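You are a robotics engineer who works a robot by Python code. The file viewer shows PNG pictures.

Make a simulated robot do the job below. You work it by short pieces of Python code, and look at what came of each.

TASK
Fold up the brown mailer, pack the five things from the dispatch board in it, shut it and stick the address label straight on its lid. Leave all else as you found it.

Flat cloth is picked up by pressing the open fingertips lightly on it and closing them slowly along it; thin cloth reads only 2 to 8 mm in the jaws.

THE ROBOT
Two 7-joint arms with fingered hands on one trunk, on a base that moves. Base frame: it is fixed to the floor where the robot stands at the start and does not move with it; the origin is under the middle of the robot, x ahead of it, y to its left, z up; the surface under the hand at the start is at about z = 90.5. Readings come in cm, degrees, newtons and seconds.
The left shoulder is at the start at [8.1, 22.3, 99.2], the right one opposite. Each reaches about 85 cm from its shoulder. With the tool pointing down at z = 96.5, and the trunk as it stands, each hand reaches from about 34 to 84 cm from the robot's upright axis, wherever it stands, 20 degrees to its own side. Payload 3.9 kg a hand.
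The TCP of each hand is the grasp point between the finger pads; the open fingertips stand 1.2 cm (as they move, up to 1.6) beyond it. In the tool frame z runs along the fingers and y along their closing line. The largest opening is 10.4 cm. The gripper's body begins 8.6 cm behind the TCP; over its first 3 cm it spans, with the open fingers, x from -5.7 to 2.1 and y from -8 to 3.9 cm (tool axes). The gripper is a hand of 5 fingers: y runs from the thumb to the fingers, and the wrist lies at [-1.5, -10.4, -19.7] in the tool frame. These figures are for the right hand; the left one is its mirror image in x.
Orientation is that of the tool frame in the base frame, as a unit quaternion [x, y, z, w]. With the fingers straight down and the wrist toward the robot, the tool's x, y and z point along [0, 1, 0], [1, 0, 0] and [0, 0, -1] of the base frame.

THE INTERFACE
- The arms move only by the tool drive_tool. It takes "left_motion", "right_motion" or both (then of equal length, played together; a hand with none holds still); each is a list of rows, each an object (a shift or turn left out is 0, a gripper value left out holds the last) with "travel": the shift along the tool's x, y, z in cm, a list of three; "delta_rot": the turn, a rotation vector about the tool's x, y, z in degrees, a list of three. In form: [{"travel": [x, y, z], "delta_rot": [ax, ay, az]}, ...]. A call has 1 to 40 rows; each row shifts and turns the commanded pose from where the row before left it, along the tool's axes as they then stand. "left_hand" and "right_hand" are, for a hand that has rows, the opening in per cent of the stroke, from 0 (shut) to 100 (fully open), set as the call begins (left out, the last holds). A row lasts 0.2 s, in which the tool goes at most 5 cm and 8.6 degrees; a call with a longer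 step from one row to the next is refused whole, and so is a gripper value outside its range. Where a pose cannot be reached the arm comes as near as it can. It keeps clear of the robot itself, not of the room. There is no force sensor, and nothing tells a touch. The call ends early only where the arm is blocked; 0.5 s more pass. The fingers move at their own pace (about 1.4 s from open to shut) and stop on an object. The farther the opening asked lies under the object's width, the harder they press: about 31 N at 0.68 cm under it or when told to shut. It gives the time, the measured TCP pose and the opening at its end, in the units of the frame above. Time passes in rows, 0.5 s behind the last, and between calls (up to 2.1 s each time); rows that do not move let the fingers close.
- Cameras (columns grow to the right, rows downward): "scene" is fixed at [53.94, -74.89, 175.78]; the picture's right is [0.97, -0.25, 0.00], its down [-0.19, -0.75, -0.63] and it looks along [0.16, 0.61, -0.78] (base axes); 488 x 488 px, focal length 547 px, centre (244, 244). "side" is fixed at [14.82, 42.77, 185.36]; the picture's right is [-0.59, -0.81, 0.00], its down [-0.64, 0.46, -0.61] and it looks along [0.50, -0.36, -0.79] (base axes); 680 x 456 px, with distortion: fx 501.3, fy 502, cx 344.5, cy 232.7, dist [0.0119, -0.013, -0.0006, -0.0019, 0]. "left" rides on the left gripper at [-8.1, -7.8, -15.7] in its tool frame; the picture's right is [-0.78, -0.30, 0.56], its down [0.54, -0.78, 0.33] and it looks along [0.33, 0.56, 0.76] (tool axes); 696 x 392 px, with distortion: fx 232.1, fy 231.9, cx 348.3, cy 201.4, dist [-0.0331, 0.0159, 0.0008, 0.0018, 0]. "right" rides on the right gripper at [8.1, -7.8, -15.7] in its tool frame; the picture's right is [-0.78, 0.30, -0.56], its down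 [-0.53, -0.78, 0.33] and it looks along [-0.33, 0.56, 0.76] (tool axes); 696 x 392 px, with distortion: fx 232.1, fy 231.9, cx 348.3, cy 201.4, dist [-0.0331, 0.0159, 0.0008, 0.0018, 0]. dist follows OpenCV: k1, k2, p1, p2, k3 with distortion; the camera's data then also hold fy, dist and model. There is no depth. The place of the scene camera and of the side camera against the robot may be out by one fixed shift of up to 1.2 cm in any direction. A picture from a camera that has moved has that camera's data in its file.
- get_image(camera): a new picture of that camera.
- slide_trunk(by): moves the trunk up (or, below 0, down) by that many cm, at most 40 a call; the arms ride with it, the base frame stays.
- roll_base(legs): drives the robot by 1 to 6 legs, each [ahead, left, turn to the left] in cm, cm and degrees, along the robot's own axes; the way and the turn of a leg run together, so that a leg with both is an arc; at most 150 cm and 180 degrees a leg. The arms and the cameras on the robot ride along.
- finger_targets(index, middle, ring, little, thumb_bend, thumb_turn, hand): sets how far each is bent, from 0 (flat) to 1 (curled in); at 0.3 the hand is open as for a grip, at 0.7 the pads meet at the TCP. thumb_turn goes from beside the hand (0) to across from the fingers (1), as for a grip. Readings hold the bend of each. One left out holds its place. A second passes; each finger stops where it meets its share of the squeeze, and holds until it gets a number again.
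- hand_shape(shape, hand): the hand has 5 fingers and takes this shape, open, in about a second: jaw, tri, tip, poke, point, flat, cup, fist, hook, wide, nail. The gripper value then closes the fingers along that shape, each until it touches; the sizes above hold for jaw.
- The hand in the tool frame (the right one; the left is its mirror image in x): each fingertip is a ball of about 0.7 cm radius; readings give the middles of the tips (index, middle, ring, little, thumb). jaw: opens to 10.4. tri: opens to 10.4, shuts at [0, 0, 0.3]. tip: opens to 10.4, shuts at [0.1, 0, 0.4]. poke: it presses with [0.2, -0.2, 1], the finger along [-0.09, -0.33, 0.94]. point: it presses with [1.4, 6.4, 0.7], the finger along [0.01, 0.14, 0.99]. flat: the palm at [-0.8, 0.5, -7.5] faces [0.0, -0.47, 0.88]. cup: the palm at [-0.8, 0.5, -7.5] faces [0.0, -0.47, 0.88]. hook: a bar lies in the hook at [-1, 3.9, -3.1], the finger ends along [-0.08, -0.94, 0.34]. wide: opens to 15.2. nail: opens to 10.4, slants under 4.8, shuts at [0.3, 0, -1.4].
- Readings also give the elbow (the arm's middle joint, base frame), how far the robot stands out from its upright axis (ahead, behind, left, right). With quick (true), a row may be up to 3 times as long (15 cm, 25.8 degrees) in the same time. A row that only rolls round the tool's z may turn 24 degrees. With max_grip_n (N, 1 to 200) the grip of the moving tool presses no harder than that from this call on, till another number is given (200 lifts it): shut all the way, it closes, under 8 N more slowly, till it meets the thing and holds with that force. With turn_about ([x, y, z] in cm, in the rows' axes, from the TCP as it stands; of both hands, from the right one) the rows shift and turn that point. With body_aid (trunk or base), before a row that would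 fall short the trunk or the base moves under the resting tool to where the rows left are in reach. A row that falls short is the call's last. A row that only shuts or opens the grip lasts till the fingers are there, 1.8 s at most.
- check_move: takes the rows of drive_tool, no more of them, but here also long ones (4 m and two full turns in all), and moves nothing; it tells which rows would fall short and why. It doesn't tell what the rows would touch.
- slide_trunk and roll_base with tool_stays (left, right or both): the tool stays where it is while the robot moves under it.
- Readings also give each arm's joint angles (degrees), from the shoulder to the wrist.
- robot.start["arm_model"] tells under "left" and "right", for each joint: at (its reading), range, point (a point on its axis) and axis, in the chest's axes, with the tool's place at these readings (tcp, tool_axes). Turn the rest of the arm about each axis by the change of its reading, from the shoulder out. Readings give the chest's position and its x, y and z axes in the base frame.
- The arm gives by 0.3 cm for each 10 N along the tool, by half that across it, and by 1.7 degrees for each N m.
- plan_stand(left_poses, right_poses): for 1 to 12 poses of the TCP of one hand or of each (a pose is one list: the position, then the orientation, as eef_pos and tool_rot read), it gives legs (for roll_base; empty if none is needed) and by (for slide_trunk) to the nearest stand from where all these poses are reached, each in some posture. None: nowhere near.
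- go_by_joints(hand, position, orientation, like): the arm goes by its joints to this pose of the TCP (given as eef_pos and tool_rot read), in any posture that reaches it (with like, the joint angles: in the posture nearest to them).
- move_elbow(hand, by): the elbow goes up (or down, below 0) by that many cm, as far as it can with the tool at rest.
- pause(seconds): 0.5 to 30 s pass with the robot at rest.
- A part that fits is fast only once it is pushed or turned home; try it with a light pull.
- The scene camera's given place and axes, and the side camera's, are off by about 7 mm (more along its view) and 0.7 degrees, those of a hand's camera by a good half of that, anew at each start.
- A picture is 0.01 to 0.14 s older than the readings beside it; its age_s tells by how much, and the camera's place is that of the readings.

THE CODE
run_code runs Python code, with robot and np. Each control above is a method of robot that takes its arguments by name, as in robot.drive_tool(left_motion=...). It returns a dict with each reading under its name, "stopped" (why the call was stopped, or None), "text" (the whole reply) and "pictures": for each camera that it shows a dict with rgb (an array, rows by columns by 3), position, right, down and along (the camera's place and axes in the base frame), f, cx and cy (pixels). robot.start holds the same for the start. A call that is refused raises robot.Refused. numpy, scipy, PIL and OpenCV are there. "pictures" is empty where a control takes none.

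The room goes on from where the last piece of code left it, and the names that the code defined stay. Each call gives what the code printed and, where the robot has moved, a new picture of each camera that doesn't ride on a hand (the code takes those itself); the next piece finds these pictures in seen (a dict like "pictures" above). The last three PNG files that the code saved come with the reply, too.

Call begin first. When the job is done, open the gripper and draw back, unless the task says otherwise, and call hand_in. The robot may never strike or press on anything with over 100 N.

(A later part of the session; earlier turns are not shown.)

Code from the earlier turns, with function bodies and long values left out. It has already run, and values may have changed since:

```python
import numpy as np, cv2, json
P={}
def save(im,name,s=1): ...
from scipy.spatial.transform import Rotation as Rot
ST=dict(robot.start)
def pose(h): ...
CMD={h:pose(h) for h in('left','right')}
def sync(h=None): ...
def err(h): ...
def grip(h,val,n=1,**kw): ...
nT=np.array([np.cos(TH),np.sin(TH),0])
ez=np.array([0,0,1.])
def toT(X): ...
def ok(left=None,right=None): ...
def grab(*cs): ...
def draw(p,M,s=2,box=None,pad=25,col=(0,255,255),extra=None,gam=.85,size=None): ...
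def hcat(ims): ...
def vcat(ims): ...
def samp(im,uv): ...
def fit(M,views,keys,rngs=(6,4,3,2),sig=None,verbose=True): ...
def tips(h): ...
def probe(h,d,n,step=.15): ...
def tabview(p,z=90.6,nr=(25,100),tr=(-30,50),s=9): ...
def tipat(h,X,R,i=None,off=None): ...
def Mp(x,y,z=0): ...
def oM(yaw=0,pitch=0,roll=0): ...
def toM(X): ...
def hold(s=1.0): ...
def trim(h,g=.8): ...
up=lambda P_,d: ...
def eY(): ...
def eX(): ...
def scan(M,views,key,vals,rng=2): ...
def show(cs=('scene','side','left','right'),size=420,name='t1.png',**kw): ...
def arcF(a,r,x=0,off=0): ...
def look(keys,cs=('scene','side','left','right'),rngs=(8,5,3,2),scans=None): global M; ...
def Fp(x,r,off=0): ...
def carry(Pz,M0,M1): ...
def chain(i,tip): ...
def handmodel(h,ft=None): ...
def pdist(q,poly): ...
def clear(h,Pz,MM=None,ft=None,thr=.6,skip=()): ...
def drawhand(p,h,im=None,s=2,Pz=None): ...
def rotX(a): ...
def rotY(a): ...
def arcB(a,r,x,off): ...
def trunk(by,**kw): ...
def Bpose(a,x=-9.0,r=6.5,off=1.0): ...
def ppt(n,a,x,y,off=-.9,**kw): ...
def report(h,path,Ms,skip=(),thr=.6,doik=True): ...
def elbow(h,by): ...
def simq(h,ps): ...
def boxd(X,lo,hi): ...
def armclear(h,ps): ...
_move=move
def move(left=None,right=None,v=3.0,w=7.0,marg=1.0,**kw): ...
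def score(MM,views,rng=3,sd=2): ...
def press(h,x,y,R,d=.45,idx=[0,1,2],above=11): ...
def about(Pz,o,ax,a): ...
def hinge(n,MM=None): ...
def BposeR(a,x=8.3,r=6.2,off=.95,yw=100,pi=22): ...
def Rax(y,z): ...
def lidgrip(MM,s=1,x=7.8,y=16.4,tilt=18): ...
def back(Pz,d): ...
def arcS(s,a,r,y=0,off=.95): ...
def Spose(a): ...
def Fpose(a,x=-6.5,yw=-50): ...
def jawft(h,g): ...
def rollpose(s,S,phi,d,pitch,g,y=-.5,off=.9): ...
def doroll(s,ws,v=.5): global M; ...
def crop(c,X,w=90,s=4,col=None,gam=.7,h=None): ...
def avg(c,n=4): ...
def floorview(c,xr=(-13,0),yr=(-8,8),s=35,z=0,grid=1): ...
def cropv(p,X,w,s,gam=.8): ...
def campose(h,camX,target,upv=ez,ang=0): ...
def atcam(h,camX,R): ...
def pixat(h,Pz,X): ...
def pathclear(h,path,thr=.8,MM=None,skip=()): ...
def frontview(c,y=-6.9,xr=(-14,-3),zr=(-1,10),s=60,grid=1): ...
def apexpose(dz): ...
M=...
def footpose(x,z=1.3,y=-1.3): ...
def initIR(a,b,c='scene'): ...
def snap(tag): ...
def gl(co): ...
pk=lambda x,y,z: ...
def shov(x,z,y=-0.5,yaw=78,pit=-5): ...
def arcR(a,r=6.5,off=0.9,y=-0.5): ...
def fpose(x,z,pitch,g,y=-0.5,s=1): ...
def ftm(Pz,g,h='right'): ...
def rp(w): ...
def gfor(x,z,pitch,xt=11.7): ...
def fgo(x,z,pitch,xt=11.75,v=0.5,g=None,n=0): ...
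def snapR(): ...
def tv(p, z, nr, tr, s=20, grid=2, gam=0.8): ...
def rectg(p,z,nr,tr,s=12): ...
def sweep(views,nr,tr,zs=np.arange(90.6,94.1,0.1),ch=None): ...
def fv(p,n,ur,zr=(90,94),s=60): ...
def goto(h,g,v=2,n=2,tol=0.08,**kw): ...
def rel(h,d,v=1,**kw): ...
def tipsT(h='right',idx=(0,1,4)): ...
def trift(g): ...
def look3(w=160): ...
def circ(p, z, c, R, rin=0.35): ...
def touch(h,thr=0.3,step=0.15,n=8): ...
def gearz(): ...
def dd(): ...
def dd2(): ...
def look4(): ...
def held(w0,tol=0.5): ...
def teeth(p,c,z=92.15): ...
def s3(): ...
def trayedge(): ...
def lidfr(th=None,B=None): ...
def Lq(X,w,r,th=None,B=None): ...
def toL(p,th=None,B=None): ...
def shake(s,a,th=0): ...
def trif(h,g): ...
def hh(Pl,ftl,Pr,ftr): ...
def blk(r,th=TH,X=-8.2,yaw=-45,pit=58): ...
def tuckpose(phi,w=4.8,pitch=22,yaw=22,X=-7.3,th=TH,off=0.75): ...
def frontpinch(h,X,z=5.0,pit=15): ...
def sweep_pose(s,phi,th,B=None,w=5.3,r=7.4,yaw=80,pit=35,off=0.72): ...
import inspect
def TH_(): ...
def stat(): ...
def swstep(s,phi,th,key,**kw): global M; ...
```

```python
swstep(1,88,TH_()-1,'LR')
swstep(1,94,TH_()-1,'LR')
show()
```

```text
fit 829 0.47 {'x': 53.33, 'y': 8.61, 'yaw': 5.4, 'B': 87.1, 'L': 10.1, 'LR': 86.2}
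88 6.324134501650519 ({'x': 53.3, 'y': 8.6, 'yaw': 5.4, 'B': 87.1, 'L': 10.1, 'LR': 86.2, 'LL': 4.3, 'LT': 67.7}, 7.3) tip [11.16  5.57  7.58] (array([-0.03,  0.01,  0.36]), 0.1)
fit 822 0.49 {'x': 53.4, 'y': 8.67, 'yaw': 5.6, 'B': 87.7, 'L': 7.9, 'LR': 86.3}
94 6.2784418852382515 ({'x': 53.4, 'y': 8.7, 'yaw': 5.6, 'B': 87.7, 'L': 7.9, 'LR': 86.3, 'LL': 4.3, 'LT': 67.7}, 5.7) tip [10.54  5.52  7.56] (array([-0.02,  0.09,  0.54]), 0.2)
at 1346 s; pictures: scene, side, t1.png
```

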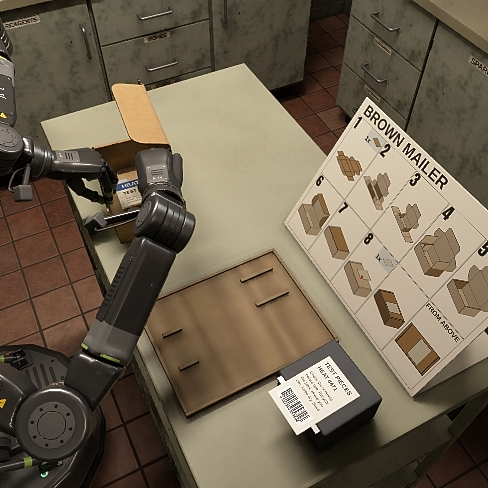

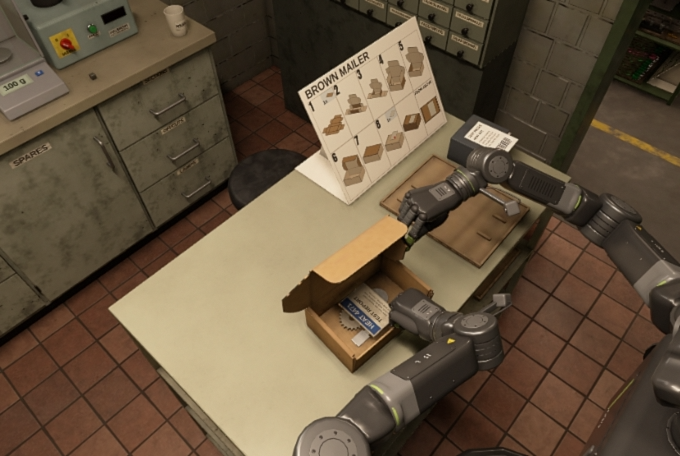

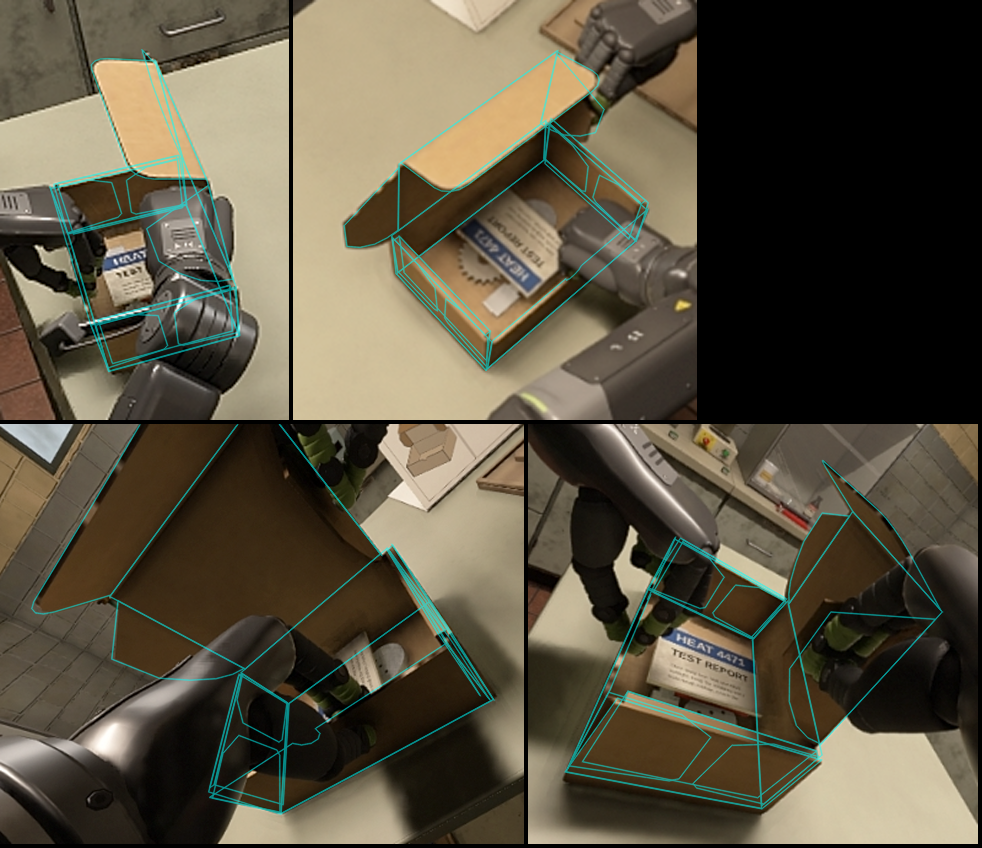

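```python
ims=[]
for a in (92,98,104):
    MM=dict(M); MM['LR']=a
    ims.append(draw(P['left'],MM,size=420))
save(hcat(ims),'t2.png')
th=TH_()
move(right=[sweep_pose(1,75,th-1),sweep_pose(1,55,th-3),sweep_pose(1,40,th-4,w=6.5)],v=1.5,quiet=True)
hold(0.5)
V=grab('scene','side','left','right')
M=scan(M,V,'L',np.arange(-6,16,2)); M=scan(M,V,'LR',np.arange(45,95,3)); M=fit(M,V,['x','y','yaw','B','L','LR'],rngs=(5,3,2))
print(stat(),toL(tips('right')[0])); show()
```

```text
fit 911 0.48 {'x': 53.5, 'y': 8.68, 'yaw': 5.6, 'B': 90.1, 'L': 2.5, 'LR': 59.4}
({'x': 53.5, 'y': 8.7, 'yaw': 5.6, 'B': 90.1, 'L': 2.5, 'LR': 59.4, 'LL': 4.3, 'LT': 67.7}, 2.6) [15.54  3.22  7.44]
at 1348 s; pictures: scene, side, t2.png, t1.png
```

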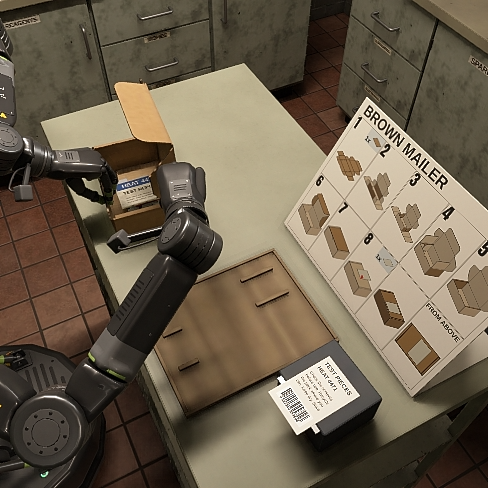

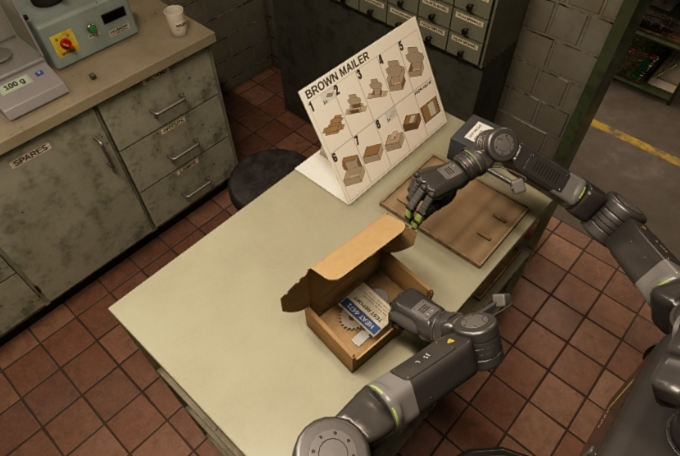

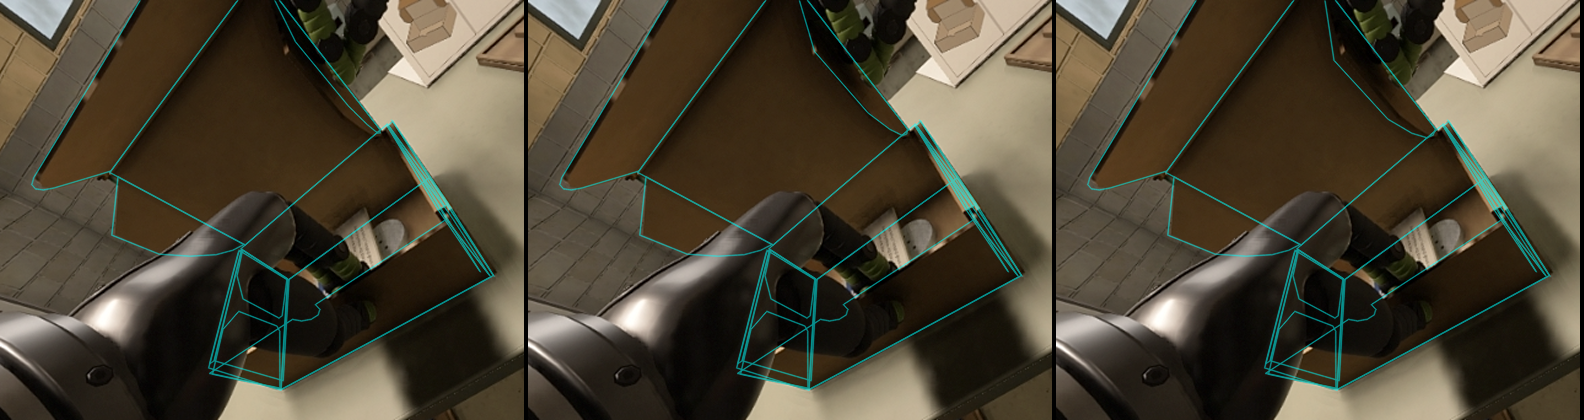

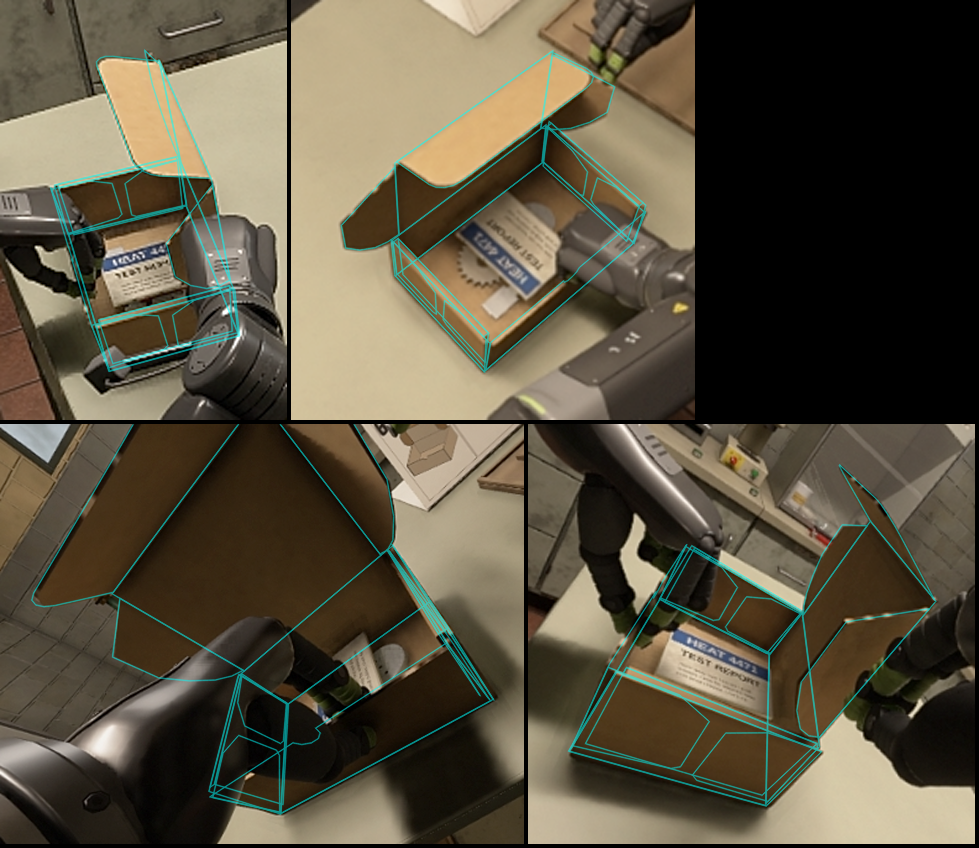

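```python
move(right=(Mp(22,-2,19),oM(65,28)),v=2,quiet=True)
rel('left',[0,0,0.35])
grip('left',35,n=4)
move(left=up(CMD['left'],6.5),v=2,quiet=True)
l1=(Mp(-10,-12,16),oM(-20,25,0)); l2=(Mp(-25,-3,19),oM(-65,28))
for Pz in (l1,l2): print(clear('left',Pz,ft=trif('left',35),thr=1.5))
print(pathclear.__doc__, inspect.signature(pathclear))
move(left=[l1,l2],quiet=True)
grip('left',0,n=3,max_grip_n=31)
look(['x','y','yaw','F','B','L','LR','LL'],rngs=(4,3,2))
Pf=frontpinch('right',-3)
r1=(Mp(10,-12,16),oM(20,25,0))
for Pz in (r1,up(Pf,6),Pf): print(clear('right',Pz,ft=trif('right',35),thr=1.0), hh(pose('left'),trif('left',0),Pz,trif('right',35)))
move(right=r1,rh=35,quiet=True)
move(right=up(Pf,6),quiet=True)
print(goto('right',up(Pf,4.5)))
print(toM(tips('right')).round(2))
show()
```

```text
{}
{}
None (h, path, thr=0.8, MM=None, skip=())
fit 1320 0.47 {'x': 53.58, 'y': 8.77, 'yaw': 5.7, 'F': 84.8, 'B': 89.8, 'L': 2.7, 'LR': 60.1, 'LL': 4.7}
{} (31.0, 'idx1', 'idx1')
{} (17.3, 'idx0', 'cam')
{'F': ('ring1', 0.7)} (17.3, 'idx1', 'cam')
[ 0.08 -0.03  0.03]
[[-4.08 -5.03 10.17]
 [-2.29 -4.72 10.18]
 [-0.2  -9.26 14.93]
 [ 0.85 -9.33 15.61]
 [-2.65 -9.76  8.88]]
at 1366 s; pictures: scene, side, t1.png
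```

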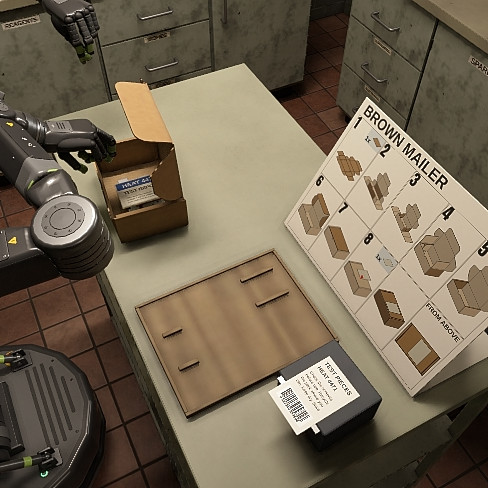

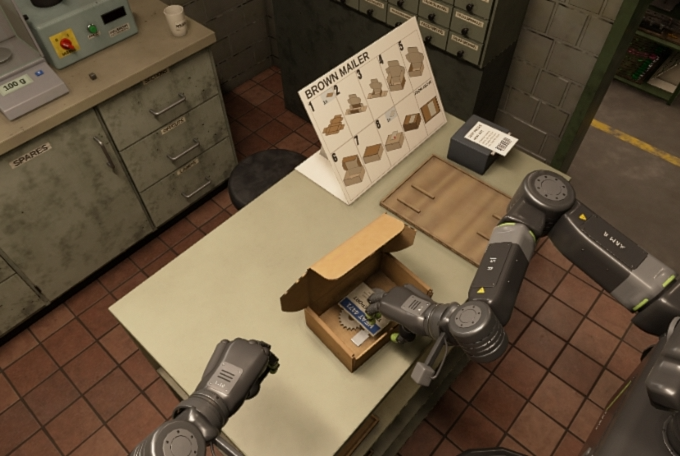

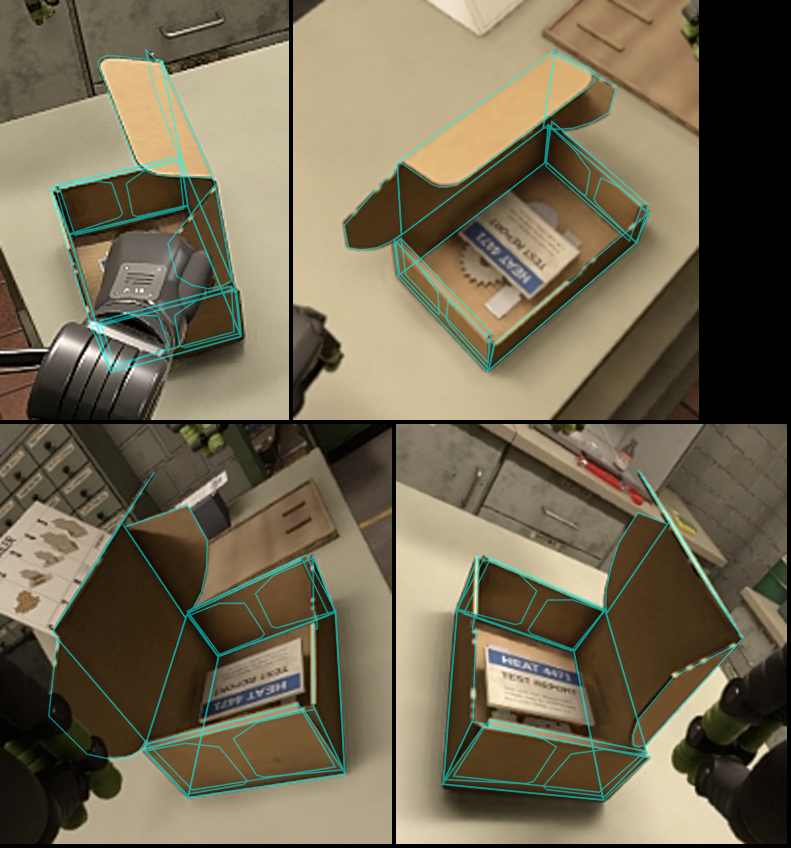

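```python
print(goto('right',Pf))
grip('right',0,n=6,max_grip_n=20); hold(1.0)
print(toM(tips('right')).round(2), err('right'))
rel('right',[0,0,-0.35]); print(err('right'))
P0=sweep_pose(-1,-25,-2)
v1=(Mp(-24,12,20),oM(-78,32)); v2=(P0[0]-eX()*3+eY()*0.8,P0[1])
for Pz in (v1,v2,P0): print(clear('left',Pz,ft=trif('left',0),thr=1.5))
move(left=v1,quiet=True); move(left=v2,v=2,quiet=True); print(goto('left',P0))
print(np.array([toL(p) for p in tips('left')]))
look(['x','y','yaw','B','L','LL'],rngs=(3,2))
show()
```

```text
[ 0.1   0.16 -0.12]
[[-3.96 -6.73  4.93]
 [-2.24 -6.76  4.95]
 [-0.39 -9.13 11.48]
 [ 0.82 -9.24 11.84]
 [-3.09 -7.97  4.78]] (array([ 0.02, -1.13,  0.64]), 6.5)
(array([ 0.13, -1.15,  0.93]), 6.5)
{}
{}
{}
[ 0.07 -0.06 -0.05]
[[-14.85  -3.35   6.72]
 [-16.1   -4.86   6.75]
 [-19.62  -5.9   12.1 ]
 [-20.14  -7.03  12.32]
 [-14.56  -4.25   7.59]]
fit 757 0.68 {'x': 53.59, 'y': 8.57, 'yaw': 3.6, 'B': 88.4, 'L': 3.5, 'LL': 12.2}
at 1379 s; pictures: scene, side, t1.png
```

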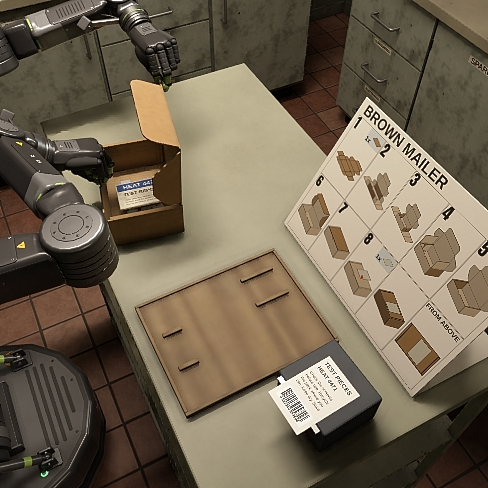

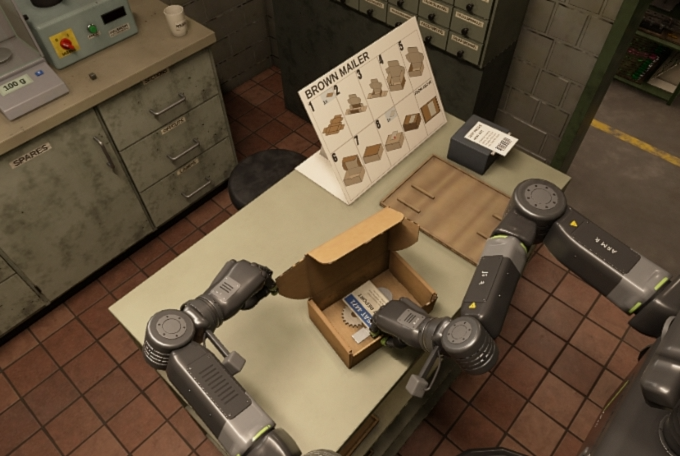

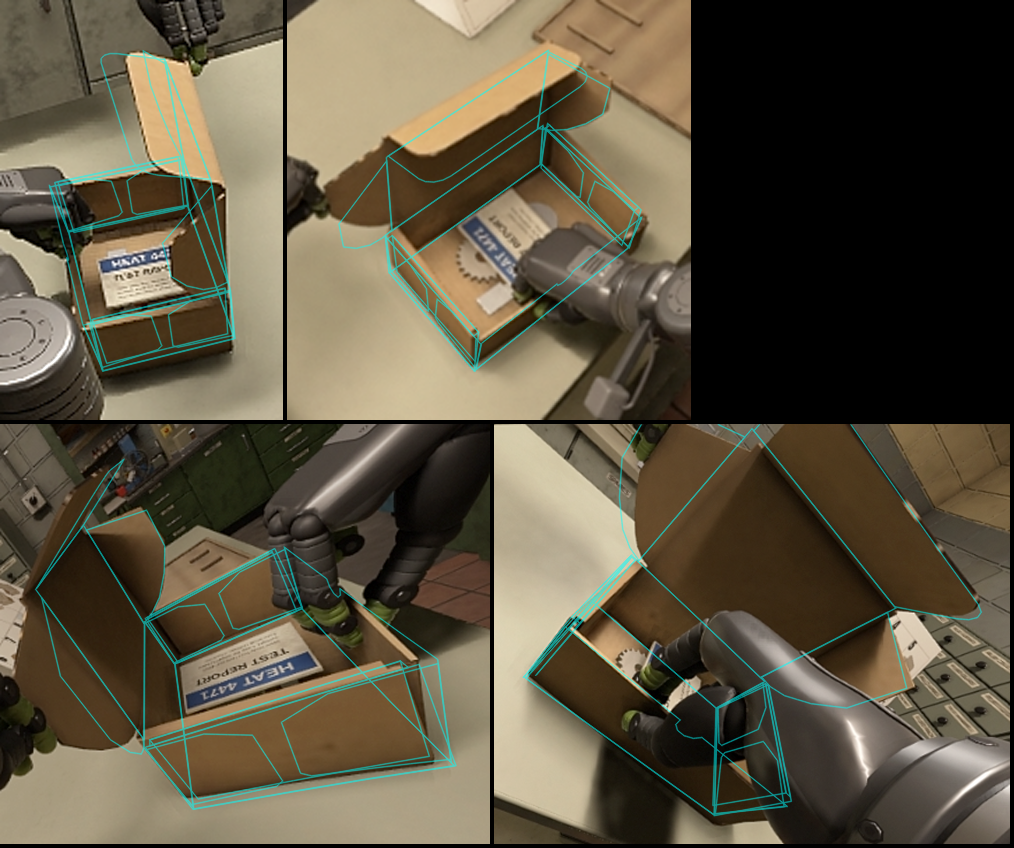

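```python
print(ST['text'] if 'text' in ST else ST.keys())
V=grab('scene','side','left','right')
M2=fit(M,V,['x','y','z','yaw','rx','ry','B','L','LL','F'],rngs=(16,12,8,5,3,2))
ims=[draw(P[c],M2,size=420) for c in ('scene','side','left','right')]
save(vcat([hcat(ims[:2]),hcat(ims[2:])]),'t1.png')
print(err('right'), (CMD['right'][1].inv()*pose('right')[1]).as_rotvec(degrees=True))
```

```text
clock: 1379.3
left_eef_pos: [62.76, 24.84, 105.25]
left_tool_rot: [0.943, 0.158, 0.045, 0.289]
left_width: 0.01
left_shape: tri
left_bend: [0.72, 0.75, 1.0, 1.0, 0.77, 1.0]
left_fingertips: [[-0.78, -0.12, 0.28], [0.98, -0.78, -0.3], [2.53, -0.45, -6.59], [3.74, -0.5, -6.96], [-0.01, 0.79, -0.21]]
left_joint angles: [93.0, 23.6, -66.2, 28.8, 138.4, -84.4, -77.9]
left_elbow: [28.27, 37.01, 112.02]
right_eef_pos: [46.04, 11.17, 95.87]
right_tool_rot: [0.624, 0.77, 0.104, 0.084]
right_width: 0.0
right_shape: tri
right_bend: [0.7, 0.71, 1.0, 1.0, 0.7, 1.0]
right_fingertips: [[0.65, 0.67, 0.4], [-0.81, 0.32, 0.34], [-2.54, -0.36, -6.61], [-3.73, -0.5, -7.03], [-0.04, -0.69, 0.25]]
right_joint angles: [97.8, 11.0, -92.1, 115.7, 40.8, -100.3, 101.7]
right_elbow: [43.14, -21.44, 113.85]
left joints allow a turn about the tool's z of: [0.0, -180.0]
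trunk travel left (down, up): [-24.0, 15.1]
robot x, y, heading: [2.41, -3.5, 12.9]
stands out: [71.0, 39.8, 40.9, 32.5]
chest position: [2.08, -3.27, 112.2]
chest axes: [[0.9722, 0.2174, -0.0871], [-0.2183, 0.9759, -0.001], [0.0848, 0.02, 0.9962]]
fit 1089 0.48 {'x': 53.52, 'y': 8.05, 'z': 90.74, 'yaw': 0.1, 'rx': 0.0, 'ry': 0.2, 'B': 86.8, 'L': -0.9, 'LL': -0.4, 'F': 83.9}
(array([ 0.1 , -1.15,  0.86]), 6.3) [-0.36242729  1.66904019 -6.05628865]
at 1379 s; pictures: t1.png
```

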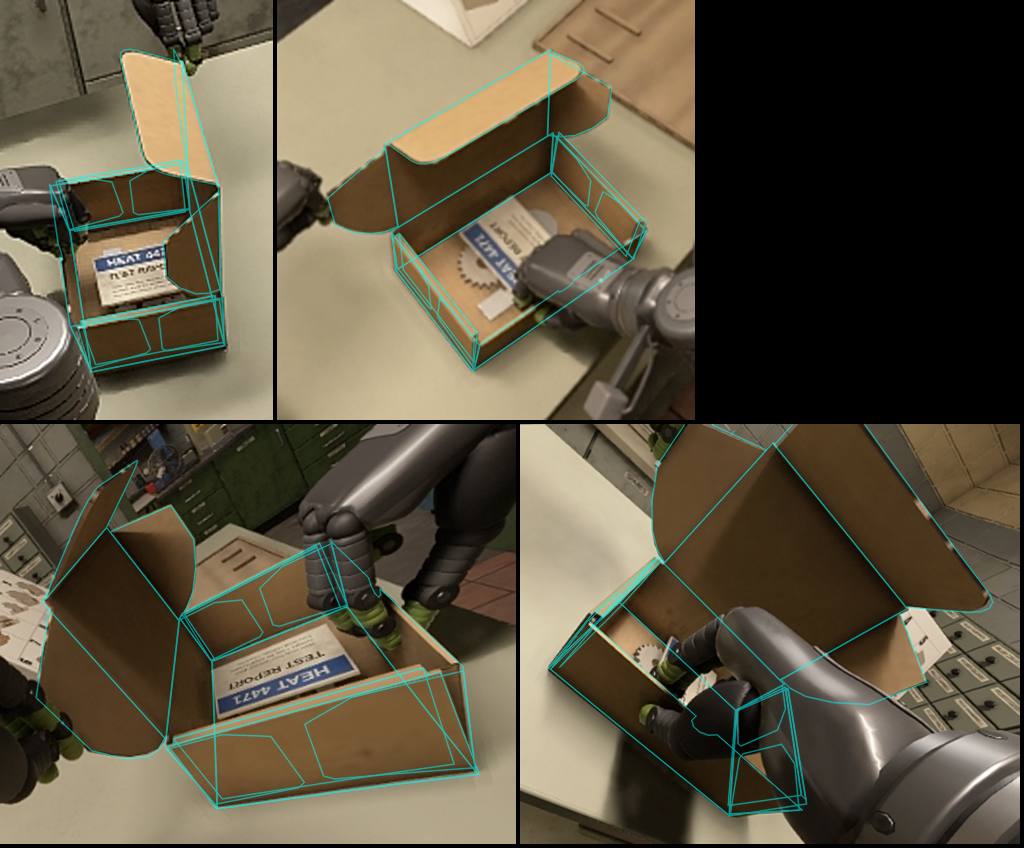

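```python
print([ (j['range']) for j in robot.start['arm_model']['right']['joints']] if 'joints' in robot.start['arm_model']['right'] else robot.start['arm_model']['right'])
M=dict(M2); M['z']=90.8; M['rx']=0; M['ry']=0
M=fit(M,V,['x','y','yaw','B','L','LL','F'],rngs=(3,2))
print(stat(),toL(tips('left')[0]))
swstep(-1,-2,-2,'LL')
swstep(-1,10,4,'LL')
show()
```

```text
{'at': [133.99, 49.55, -59.39, 104.11, -88.72, 115.3, -126.48], 'range': [[-66.0, 170.0], [-23.0, 147.0], [-147.0, 147.0], [2.0, 144.0], [-164.0, 164.0], [-115.0, 115.0], [-172.0, 172.0]], 'point': [[3.73, -15.29, 0.03], [3.73, -22.24, 0.03], [8.31, -29.72, 4.48], [19.21, -46.05, 16.49], [20.16, -40.21, 24.41], [20.13, -25.25, 38.52], [24.44, -25.25, 35.1]], 'axis': [[-0.0002, -1.0, 0.0006], [0.6964, -0.0006, -0.7177], [0.4655, -0.7608, 0.4523], [-0.8775, -0.33, 0.348], [-0.0014, 0.7275, 0.6861], [-0.499, 0.5941, -0.6309], [0.7841, -0.0005, -0.6206]], 'slides': [False, False, False, False, False, False, False], 'tcp': [35.22, -23.76, 22.07], 'tool_axes': [[0.0001, 1.0, -0.0007], [0.9675, 0.0001, 0.2527], [0.2527, -0.0007, -0.9675]]}
fit 1088 0.5 {'x': 53.5, 'y': 8.06, 'yaw': -0.1, 'B': 86.0, 'L': 0.3, 'LL': -0.8, 'F': 83.8}
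({'x': 53.5, 'y': 8.1, 'yaw': -0.1, 'B': 86.0, 'L': 0.3, 'LR': 60.1, 'LL': -0.8, 'LT': 67.7}, -3.7) [-16.48  -0.67   6.93]
fit 1080 0.46 {'x': 53.36, 'y': 7.85, 'yaw': -1.9, 'B': 85.8, 'L': 5.3, 'LL': 26.7}
-2 -2 ({'x': 53.4, 'y': 7.9, 'yaw': -1.9, 'B': 85.8, 'L': 5.3, 'LR': 60.1, 'LL': 26.7, 'LT': 67.7}, 1.1) tip [-16.27   2.75   6.55] (array([-3.49, -0.07, -0.4 ]), 3.8)
fit 1101 0.48 {'x': 53.36, 'y': 7.81, 'yaw': -2.2, 'B': 86.8, 'L': 5.0, 'LL': 39.9}
10 4 ({'x': 53.4, 'y': 7.8, 'yaw': -2.2, 'B': 86.8, 'L': 5.0, 'LR': 60.1, 'LL': 39.9, 'LT': 67.7}, 1.8) tip [-15.32   4.11   6.65] (array([-3.54, -0.47, -0.51]), 3.6)
at 1382 s; pictures: scene, side, t1.png
```

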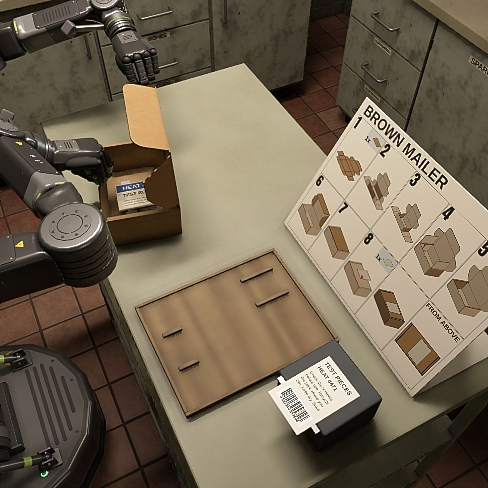

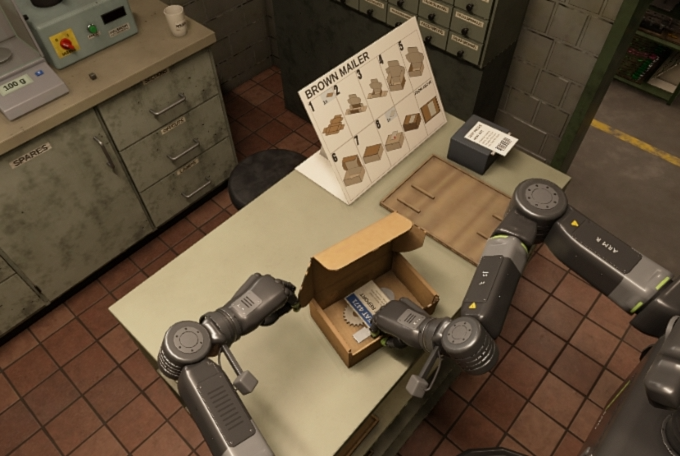

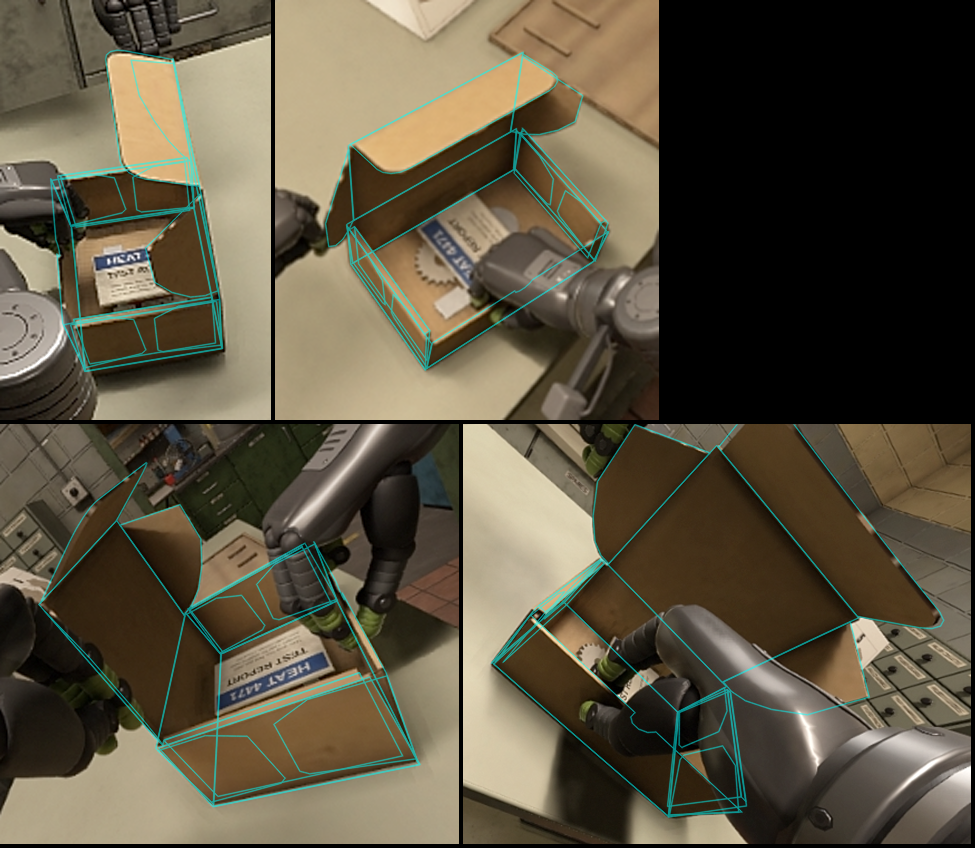

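```python
sync('left'); sync('right'); CMD['right']=(CMD['right'][0]-ez*0.3,CMD['right'][1])
_move0=_move
def _move(left=None,right=None,**kw):
    r=_move0(left=left,right=right,**kw)
    for h,x in (('left',left),('right',right)):
        if x is not None:
            e,a=err(h)
            if np.linalg.norm(e)>1.0 or a>2.5: print('WARN',h,e,a,'|',r['text'][:200].replace('\n',' '))
    return r
for phi in (52,66,78):
    swstep(-1,phi,TH_(),'LL')
show()
```

```text
fit 1100 0.49 {'x': 53.43, 'y': 7.79, 'yaw': -2.4, 'B': 86.4, 'L': -0.1, 'LL': 50.1}
52 1.7936893186725058 ({'x': 53.4, 'y': 7.8, 'yaw': -2.4, 'B': 86.4, 'L': -0.1, 'LR': 60.1, 'LL': 50.1, 'LT': 67.7}, -3.6) tip [-14.7    4.86   6.81] (array([-0.07,  0.24,  0.27]), 0.4)
fit 1070 0.49 {'x': 53.36, 'y': 7.8, 'yaw': -2.0, 'B': 85.5, 'L': 4.4, 'LL': 56.8}
66 -3.6494508136763812 ({'x': 53.4, 'y': 7.8, 'yaw': -2.0, 'B': 85.5, 'L': 4.4, 'LR': 60.1, 'LL': 56.8, 'LT': 67.7}, -0.2) tip [-13.52   4.33   7.44] (array([-0.01,  0.06,  0.1 ]), 0.5)
fit 1088 0.49 {'x': 53.33, 'y': 7.83, 'yaw': -2.1, 'B': 85.3, 'L': 7.0, 'LL': 70.3}
78 -0.16019303693057907 ({'x': 53.3, 'y': 7.8, 'yaw': -2.1, 'B': 85.3, 'L': 7.0, 'LR': 60.1, 'LL': 70.3, 'LT': 67.7}, 2.3) tip [-12.29   4.71   7.29] (array([0.17, 0.17, 0.12]), 0.4)
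at 1386 s; pictures: scene, side, t1.png
```

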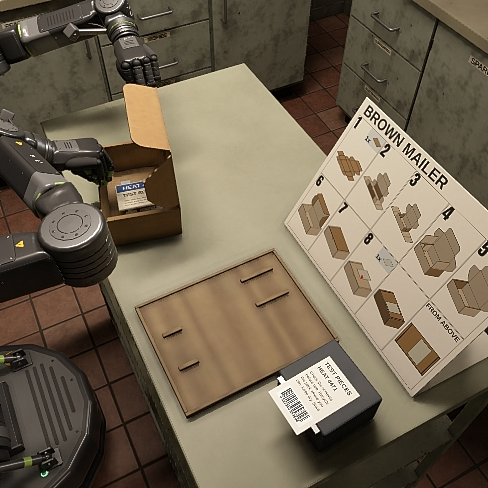

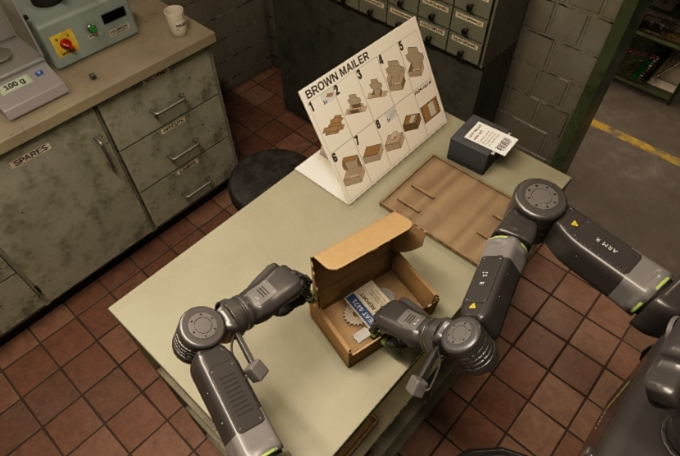

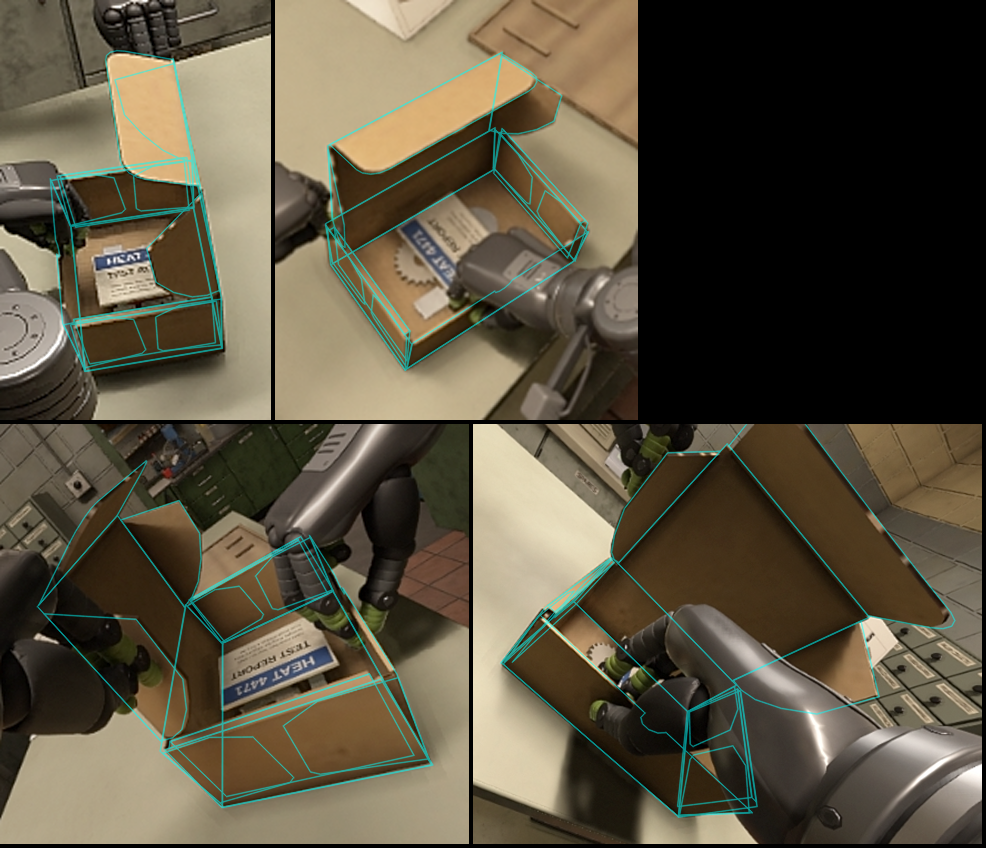

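```python
for phi in (90,100):
    swstep(-1,phi,TH_()-1,'LL')
show()
```

```text
fit 1077 0.48 {'x': 53.28, 'y': 7.86, 'yaw': -1.7, 'B': 87.2, 'L': 4.4, 'LL': 79.7}
90 1.3287527169670739 ({'x': 53.3, 'y': 7.9, 'yaw': -1.7, 'B': 87.2, 'L': 4.4, 'LR': 60.1, 'LL': 79.7, 'LT': 67.7}, 1.7) tip [-11.31   4.94   7.06] (array([0.23, 0.24, 0.09]), 0.4)
fit 1081 0.46 {'x': 53.3, 'y': 7.85, 'yaw': -1.7, 'B': 87.1, 'L': 5.7, 'LL': 91.4}
100 0.6681279405848386 ({'x': 53.3, 'y': 7.8, 'yaw': -1.7, 'B': 87.1, 'L': 5.7, 'LR': 60.1, 'LL': 91.4, 'LT': 67.7}, 2.8) tip [-10.55   5.29   7.34] (array([0.11, 0.36, 0.18]), 0.3)
at 1389 s; pictures: scene, side, t1.png
```

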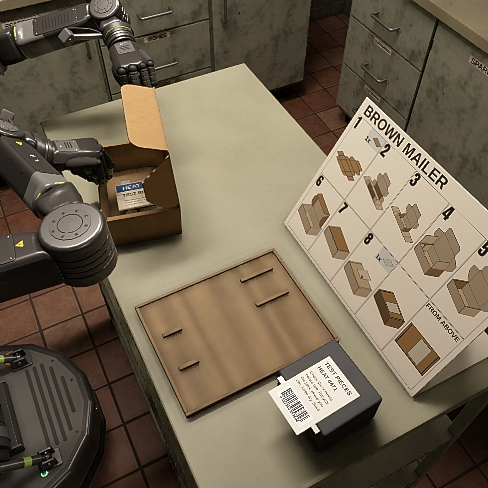

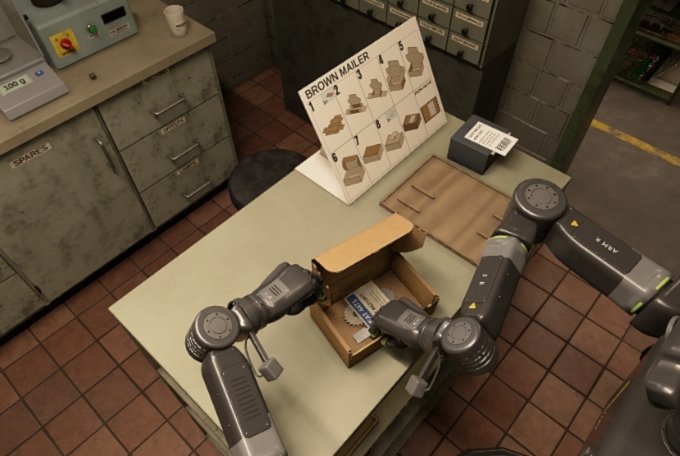

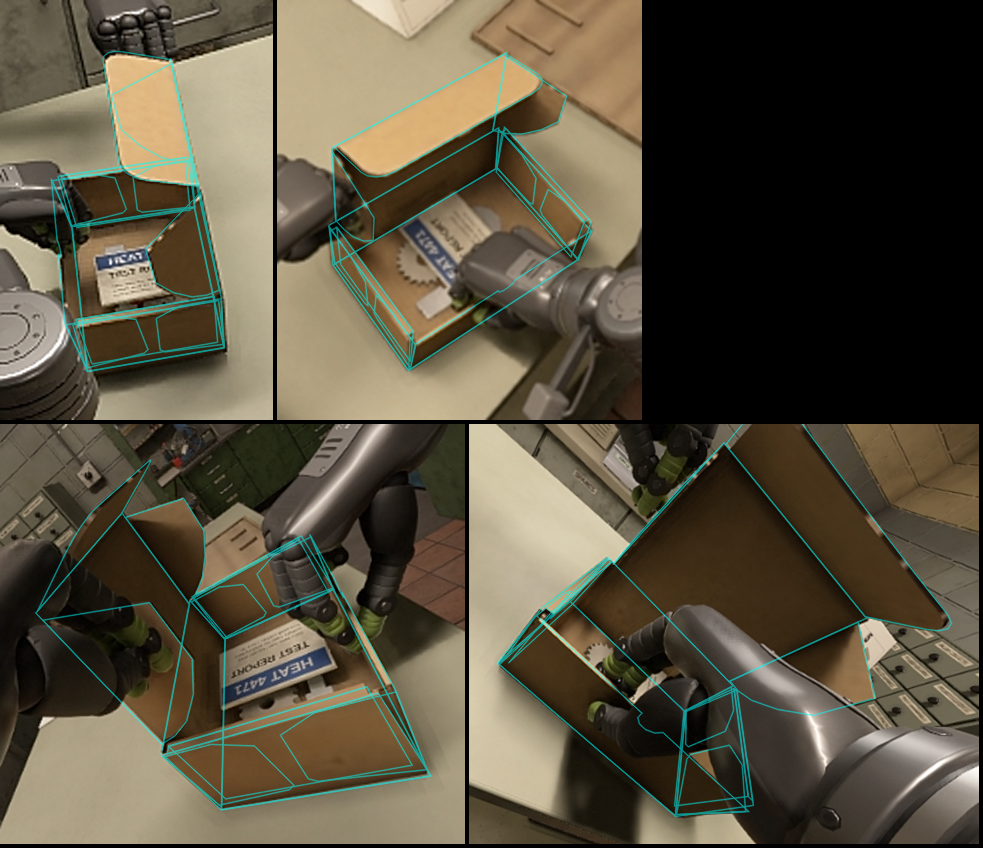

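```python
swstep(-1,106,TH_()-2,'LL')
hold(1.0)
th=TH_()
move(left=[sweep_pose(-1,80,th-1),sweep_pose(-1,58,th-3),sweep_pose(-1,40,th-4,w=6.5)],v=1.5,quiet=True)
hold(0.5)
V=grab('scene','side','left','right')
M=scan(M,V,'L',np.arange(-6,16,2)); M=scan(M,V,'LL',np.arange(45,95,3)); M=fit(M,V,['x','y','yaw','B','L','LL','LR','LT'],rngs=(5,3,2))
print(stat(),toL(tips('left')[0])); show()
```

```text
fit 1078 0.5 {'x': 53.34, 'y': 7.78, 'yaw': -1.8, 'B': 87.3, 'L': 4.8, 'LL': 102.5}
106 0.7664984829571324 ({'x': 53.3, 'y': 7.8, 'yaw': -1.8, 'B': 87.3, 'L': 4.8, 'LR': 60.1, 'LL': 102.5, 'LT': 67.7}, 2.1) tip [-9.8   5.46  7.3 ] (array([0.  , 0.38, 0.13]), 0.3)
fit 1131 0.48 {'x': 53.36, 'y': 7.91, 'yaw': -1.8, 'B': 87.3, 'L': 1.2, 'LL': 74.5, 'LR': 58.6, 'LT': 68.3}
({'x': 53.4, 'y': 7.9, 'yaw': -1.8, 'B': 87.3, 'L': 1.2, 'LR': 58.6, 'LL': 74.5, 'LT': 68.3}, -1.4) [-15.83   3.55   7.36]
at 1395 s; pictures: scene, side, t1.png
```

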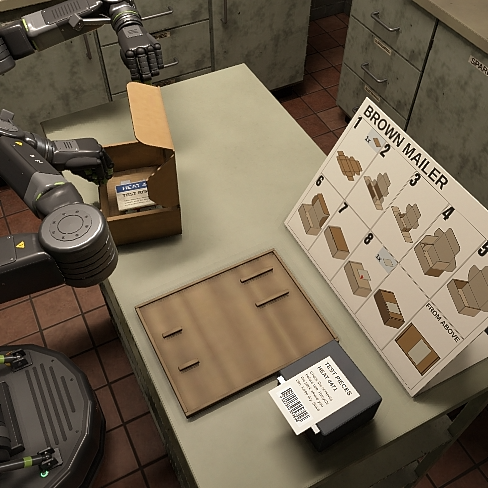

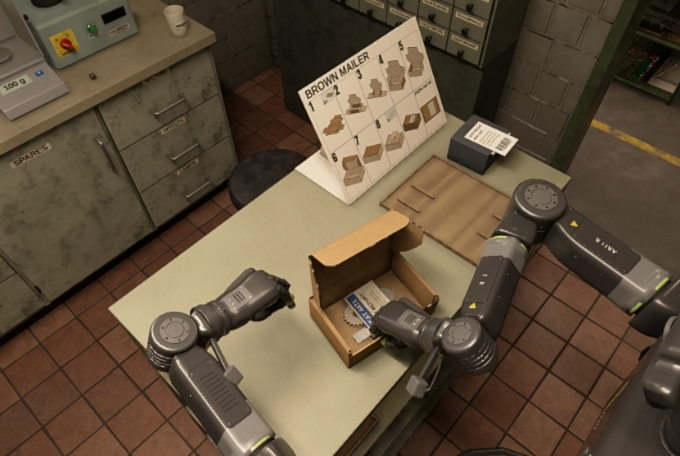

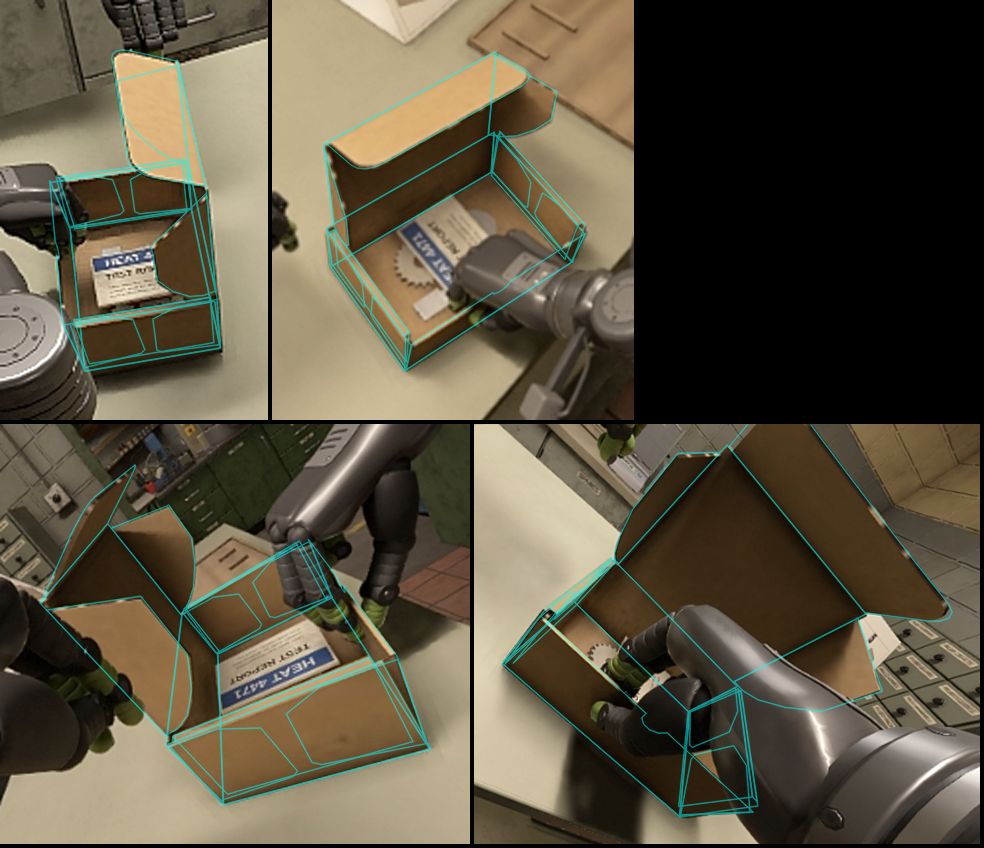

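```python
move(left=(Mp(-24,0,20),oM(-60,25)),v=2,quiet=True)
c=Mp(0,0,0)
path=[]
for a in np.linspace(2,12,6):
    Rz=Rot.from_euler('z',a,degrees=True)
    path.append((c+Rz.apply(CMD['right'][0]-c)+nT*a/12*1.0,Rz*CMD['right'][1]))
print(ok(right=path))
print(err('right'))
```

```text
True
(array([0.04, 0.05, 0.35]), 0.1)
at 1398 s; pictures: scene, side
```

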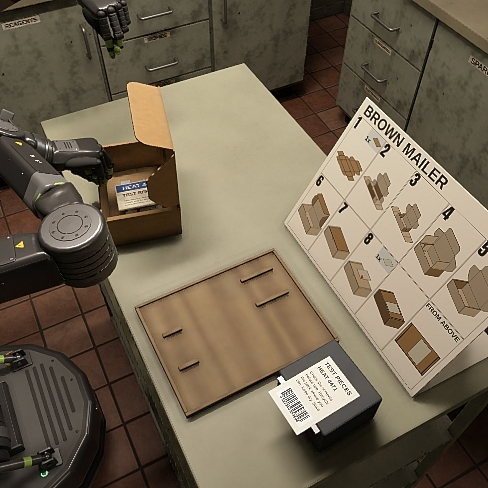

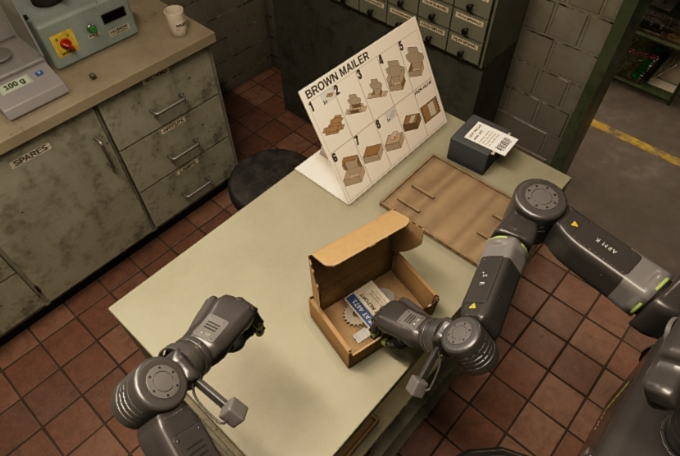

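```python
rel('right',[0,0,0.35])
path=[]
for a in np.linspace(2,12,6):
    Rz=Rot.from_euler('z',a,degrees=True)
    path.append((c+Rz.apply(CMD['right'][0]-c)+nT*a/12*1.0,Rz*CMD['right'][1]))
move(right=path,v=0.5,w=1.5)
grip('right',35,n=4)
move(right=up(CMD['right'],6.5),v=2)
M['yaw']+=10; M['x']+=1
look(['x','y','yaw','F','B','L','LL','LR','LT'],rngs=(16,10,6,3,2))
show(); print(toT(Mp(0,0,0)))
```

```text
right [46.44  9.86 96.05] err [-0.02  0.1   0.14] 0.5 w 0.0 q [ 98  19 -92 121  39 -89  92]
right [ 46.59   9.8  102.46] err [0.13 0.04 0.05] 0.5 w 3.54 q [103  20 -85 120  48 -91  87]
fit 1295 0.48 {'x': 54.12, 'y': 7.43, 'yaw': 5.0, 'F': 84.7, 'B': 87.6, 'L': -0.1, 'LL': 74.1, 'LR': 58.9, 'LT': 68.6}
[54.45105878 -4.36290511 90.8       ]
at 1405 s; pictures: scene, side, t1.png
```

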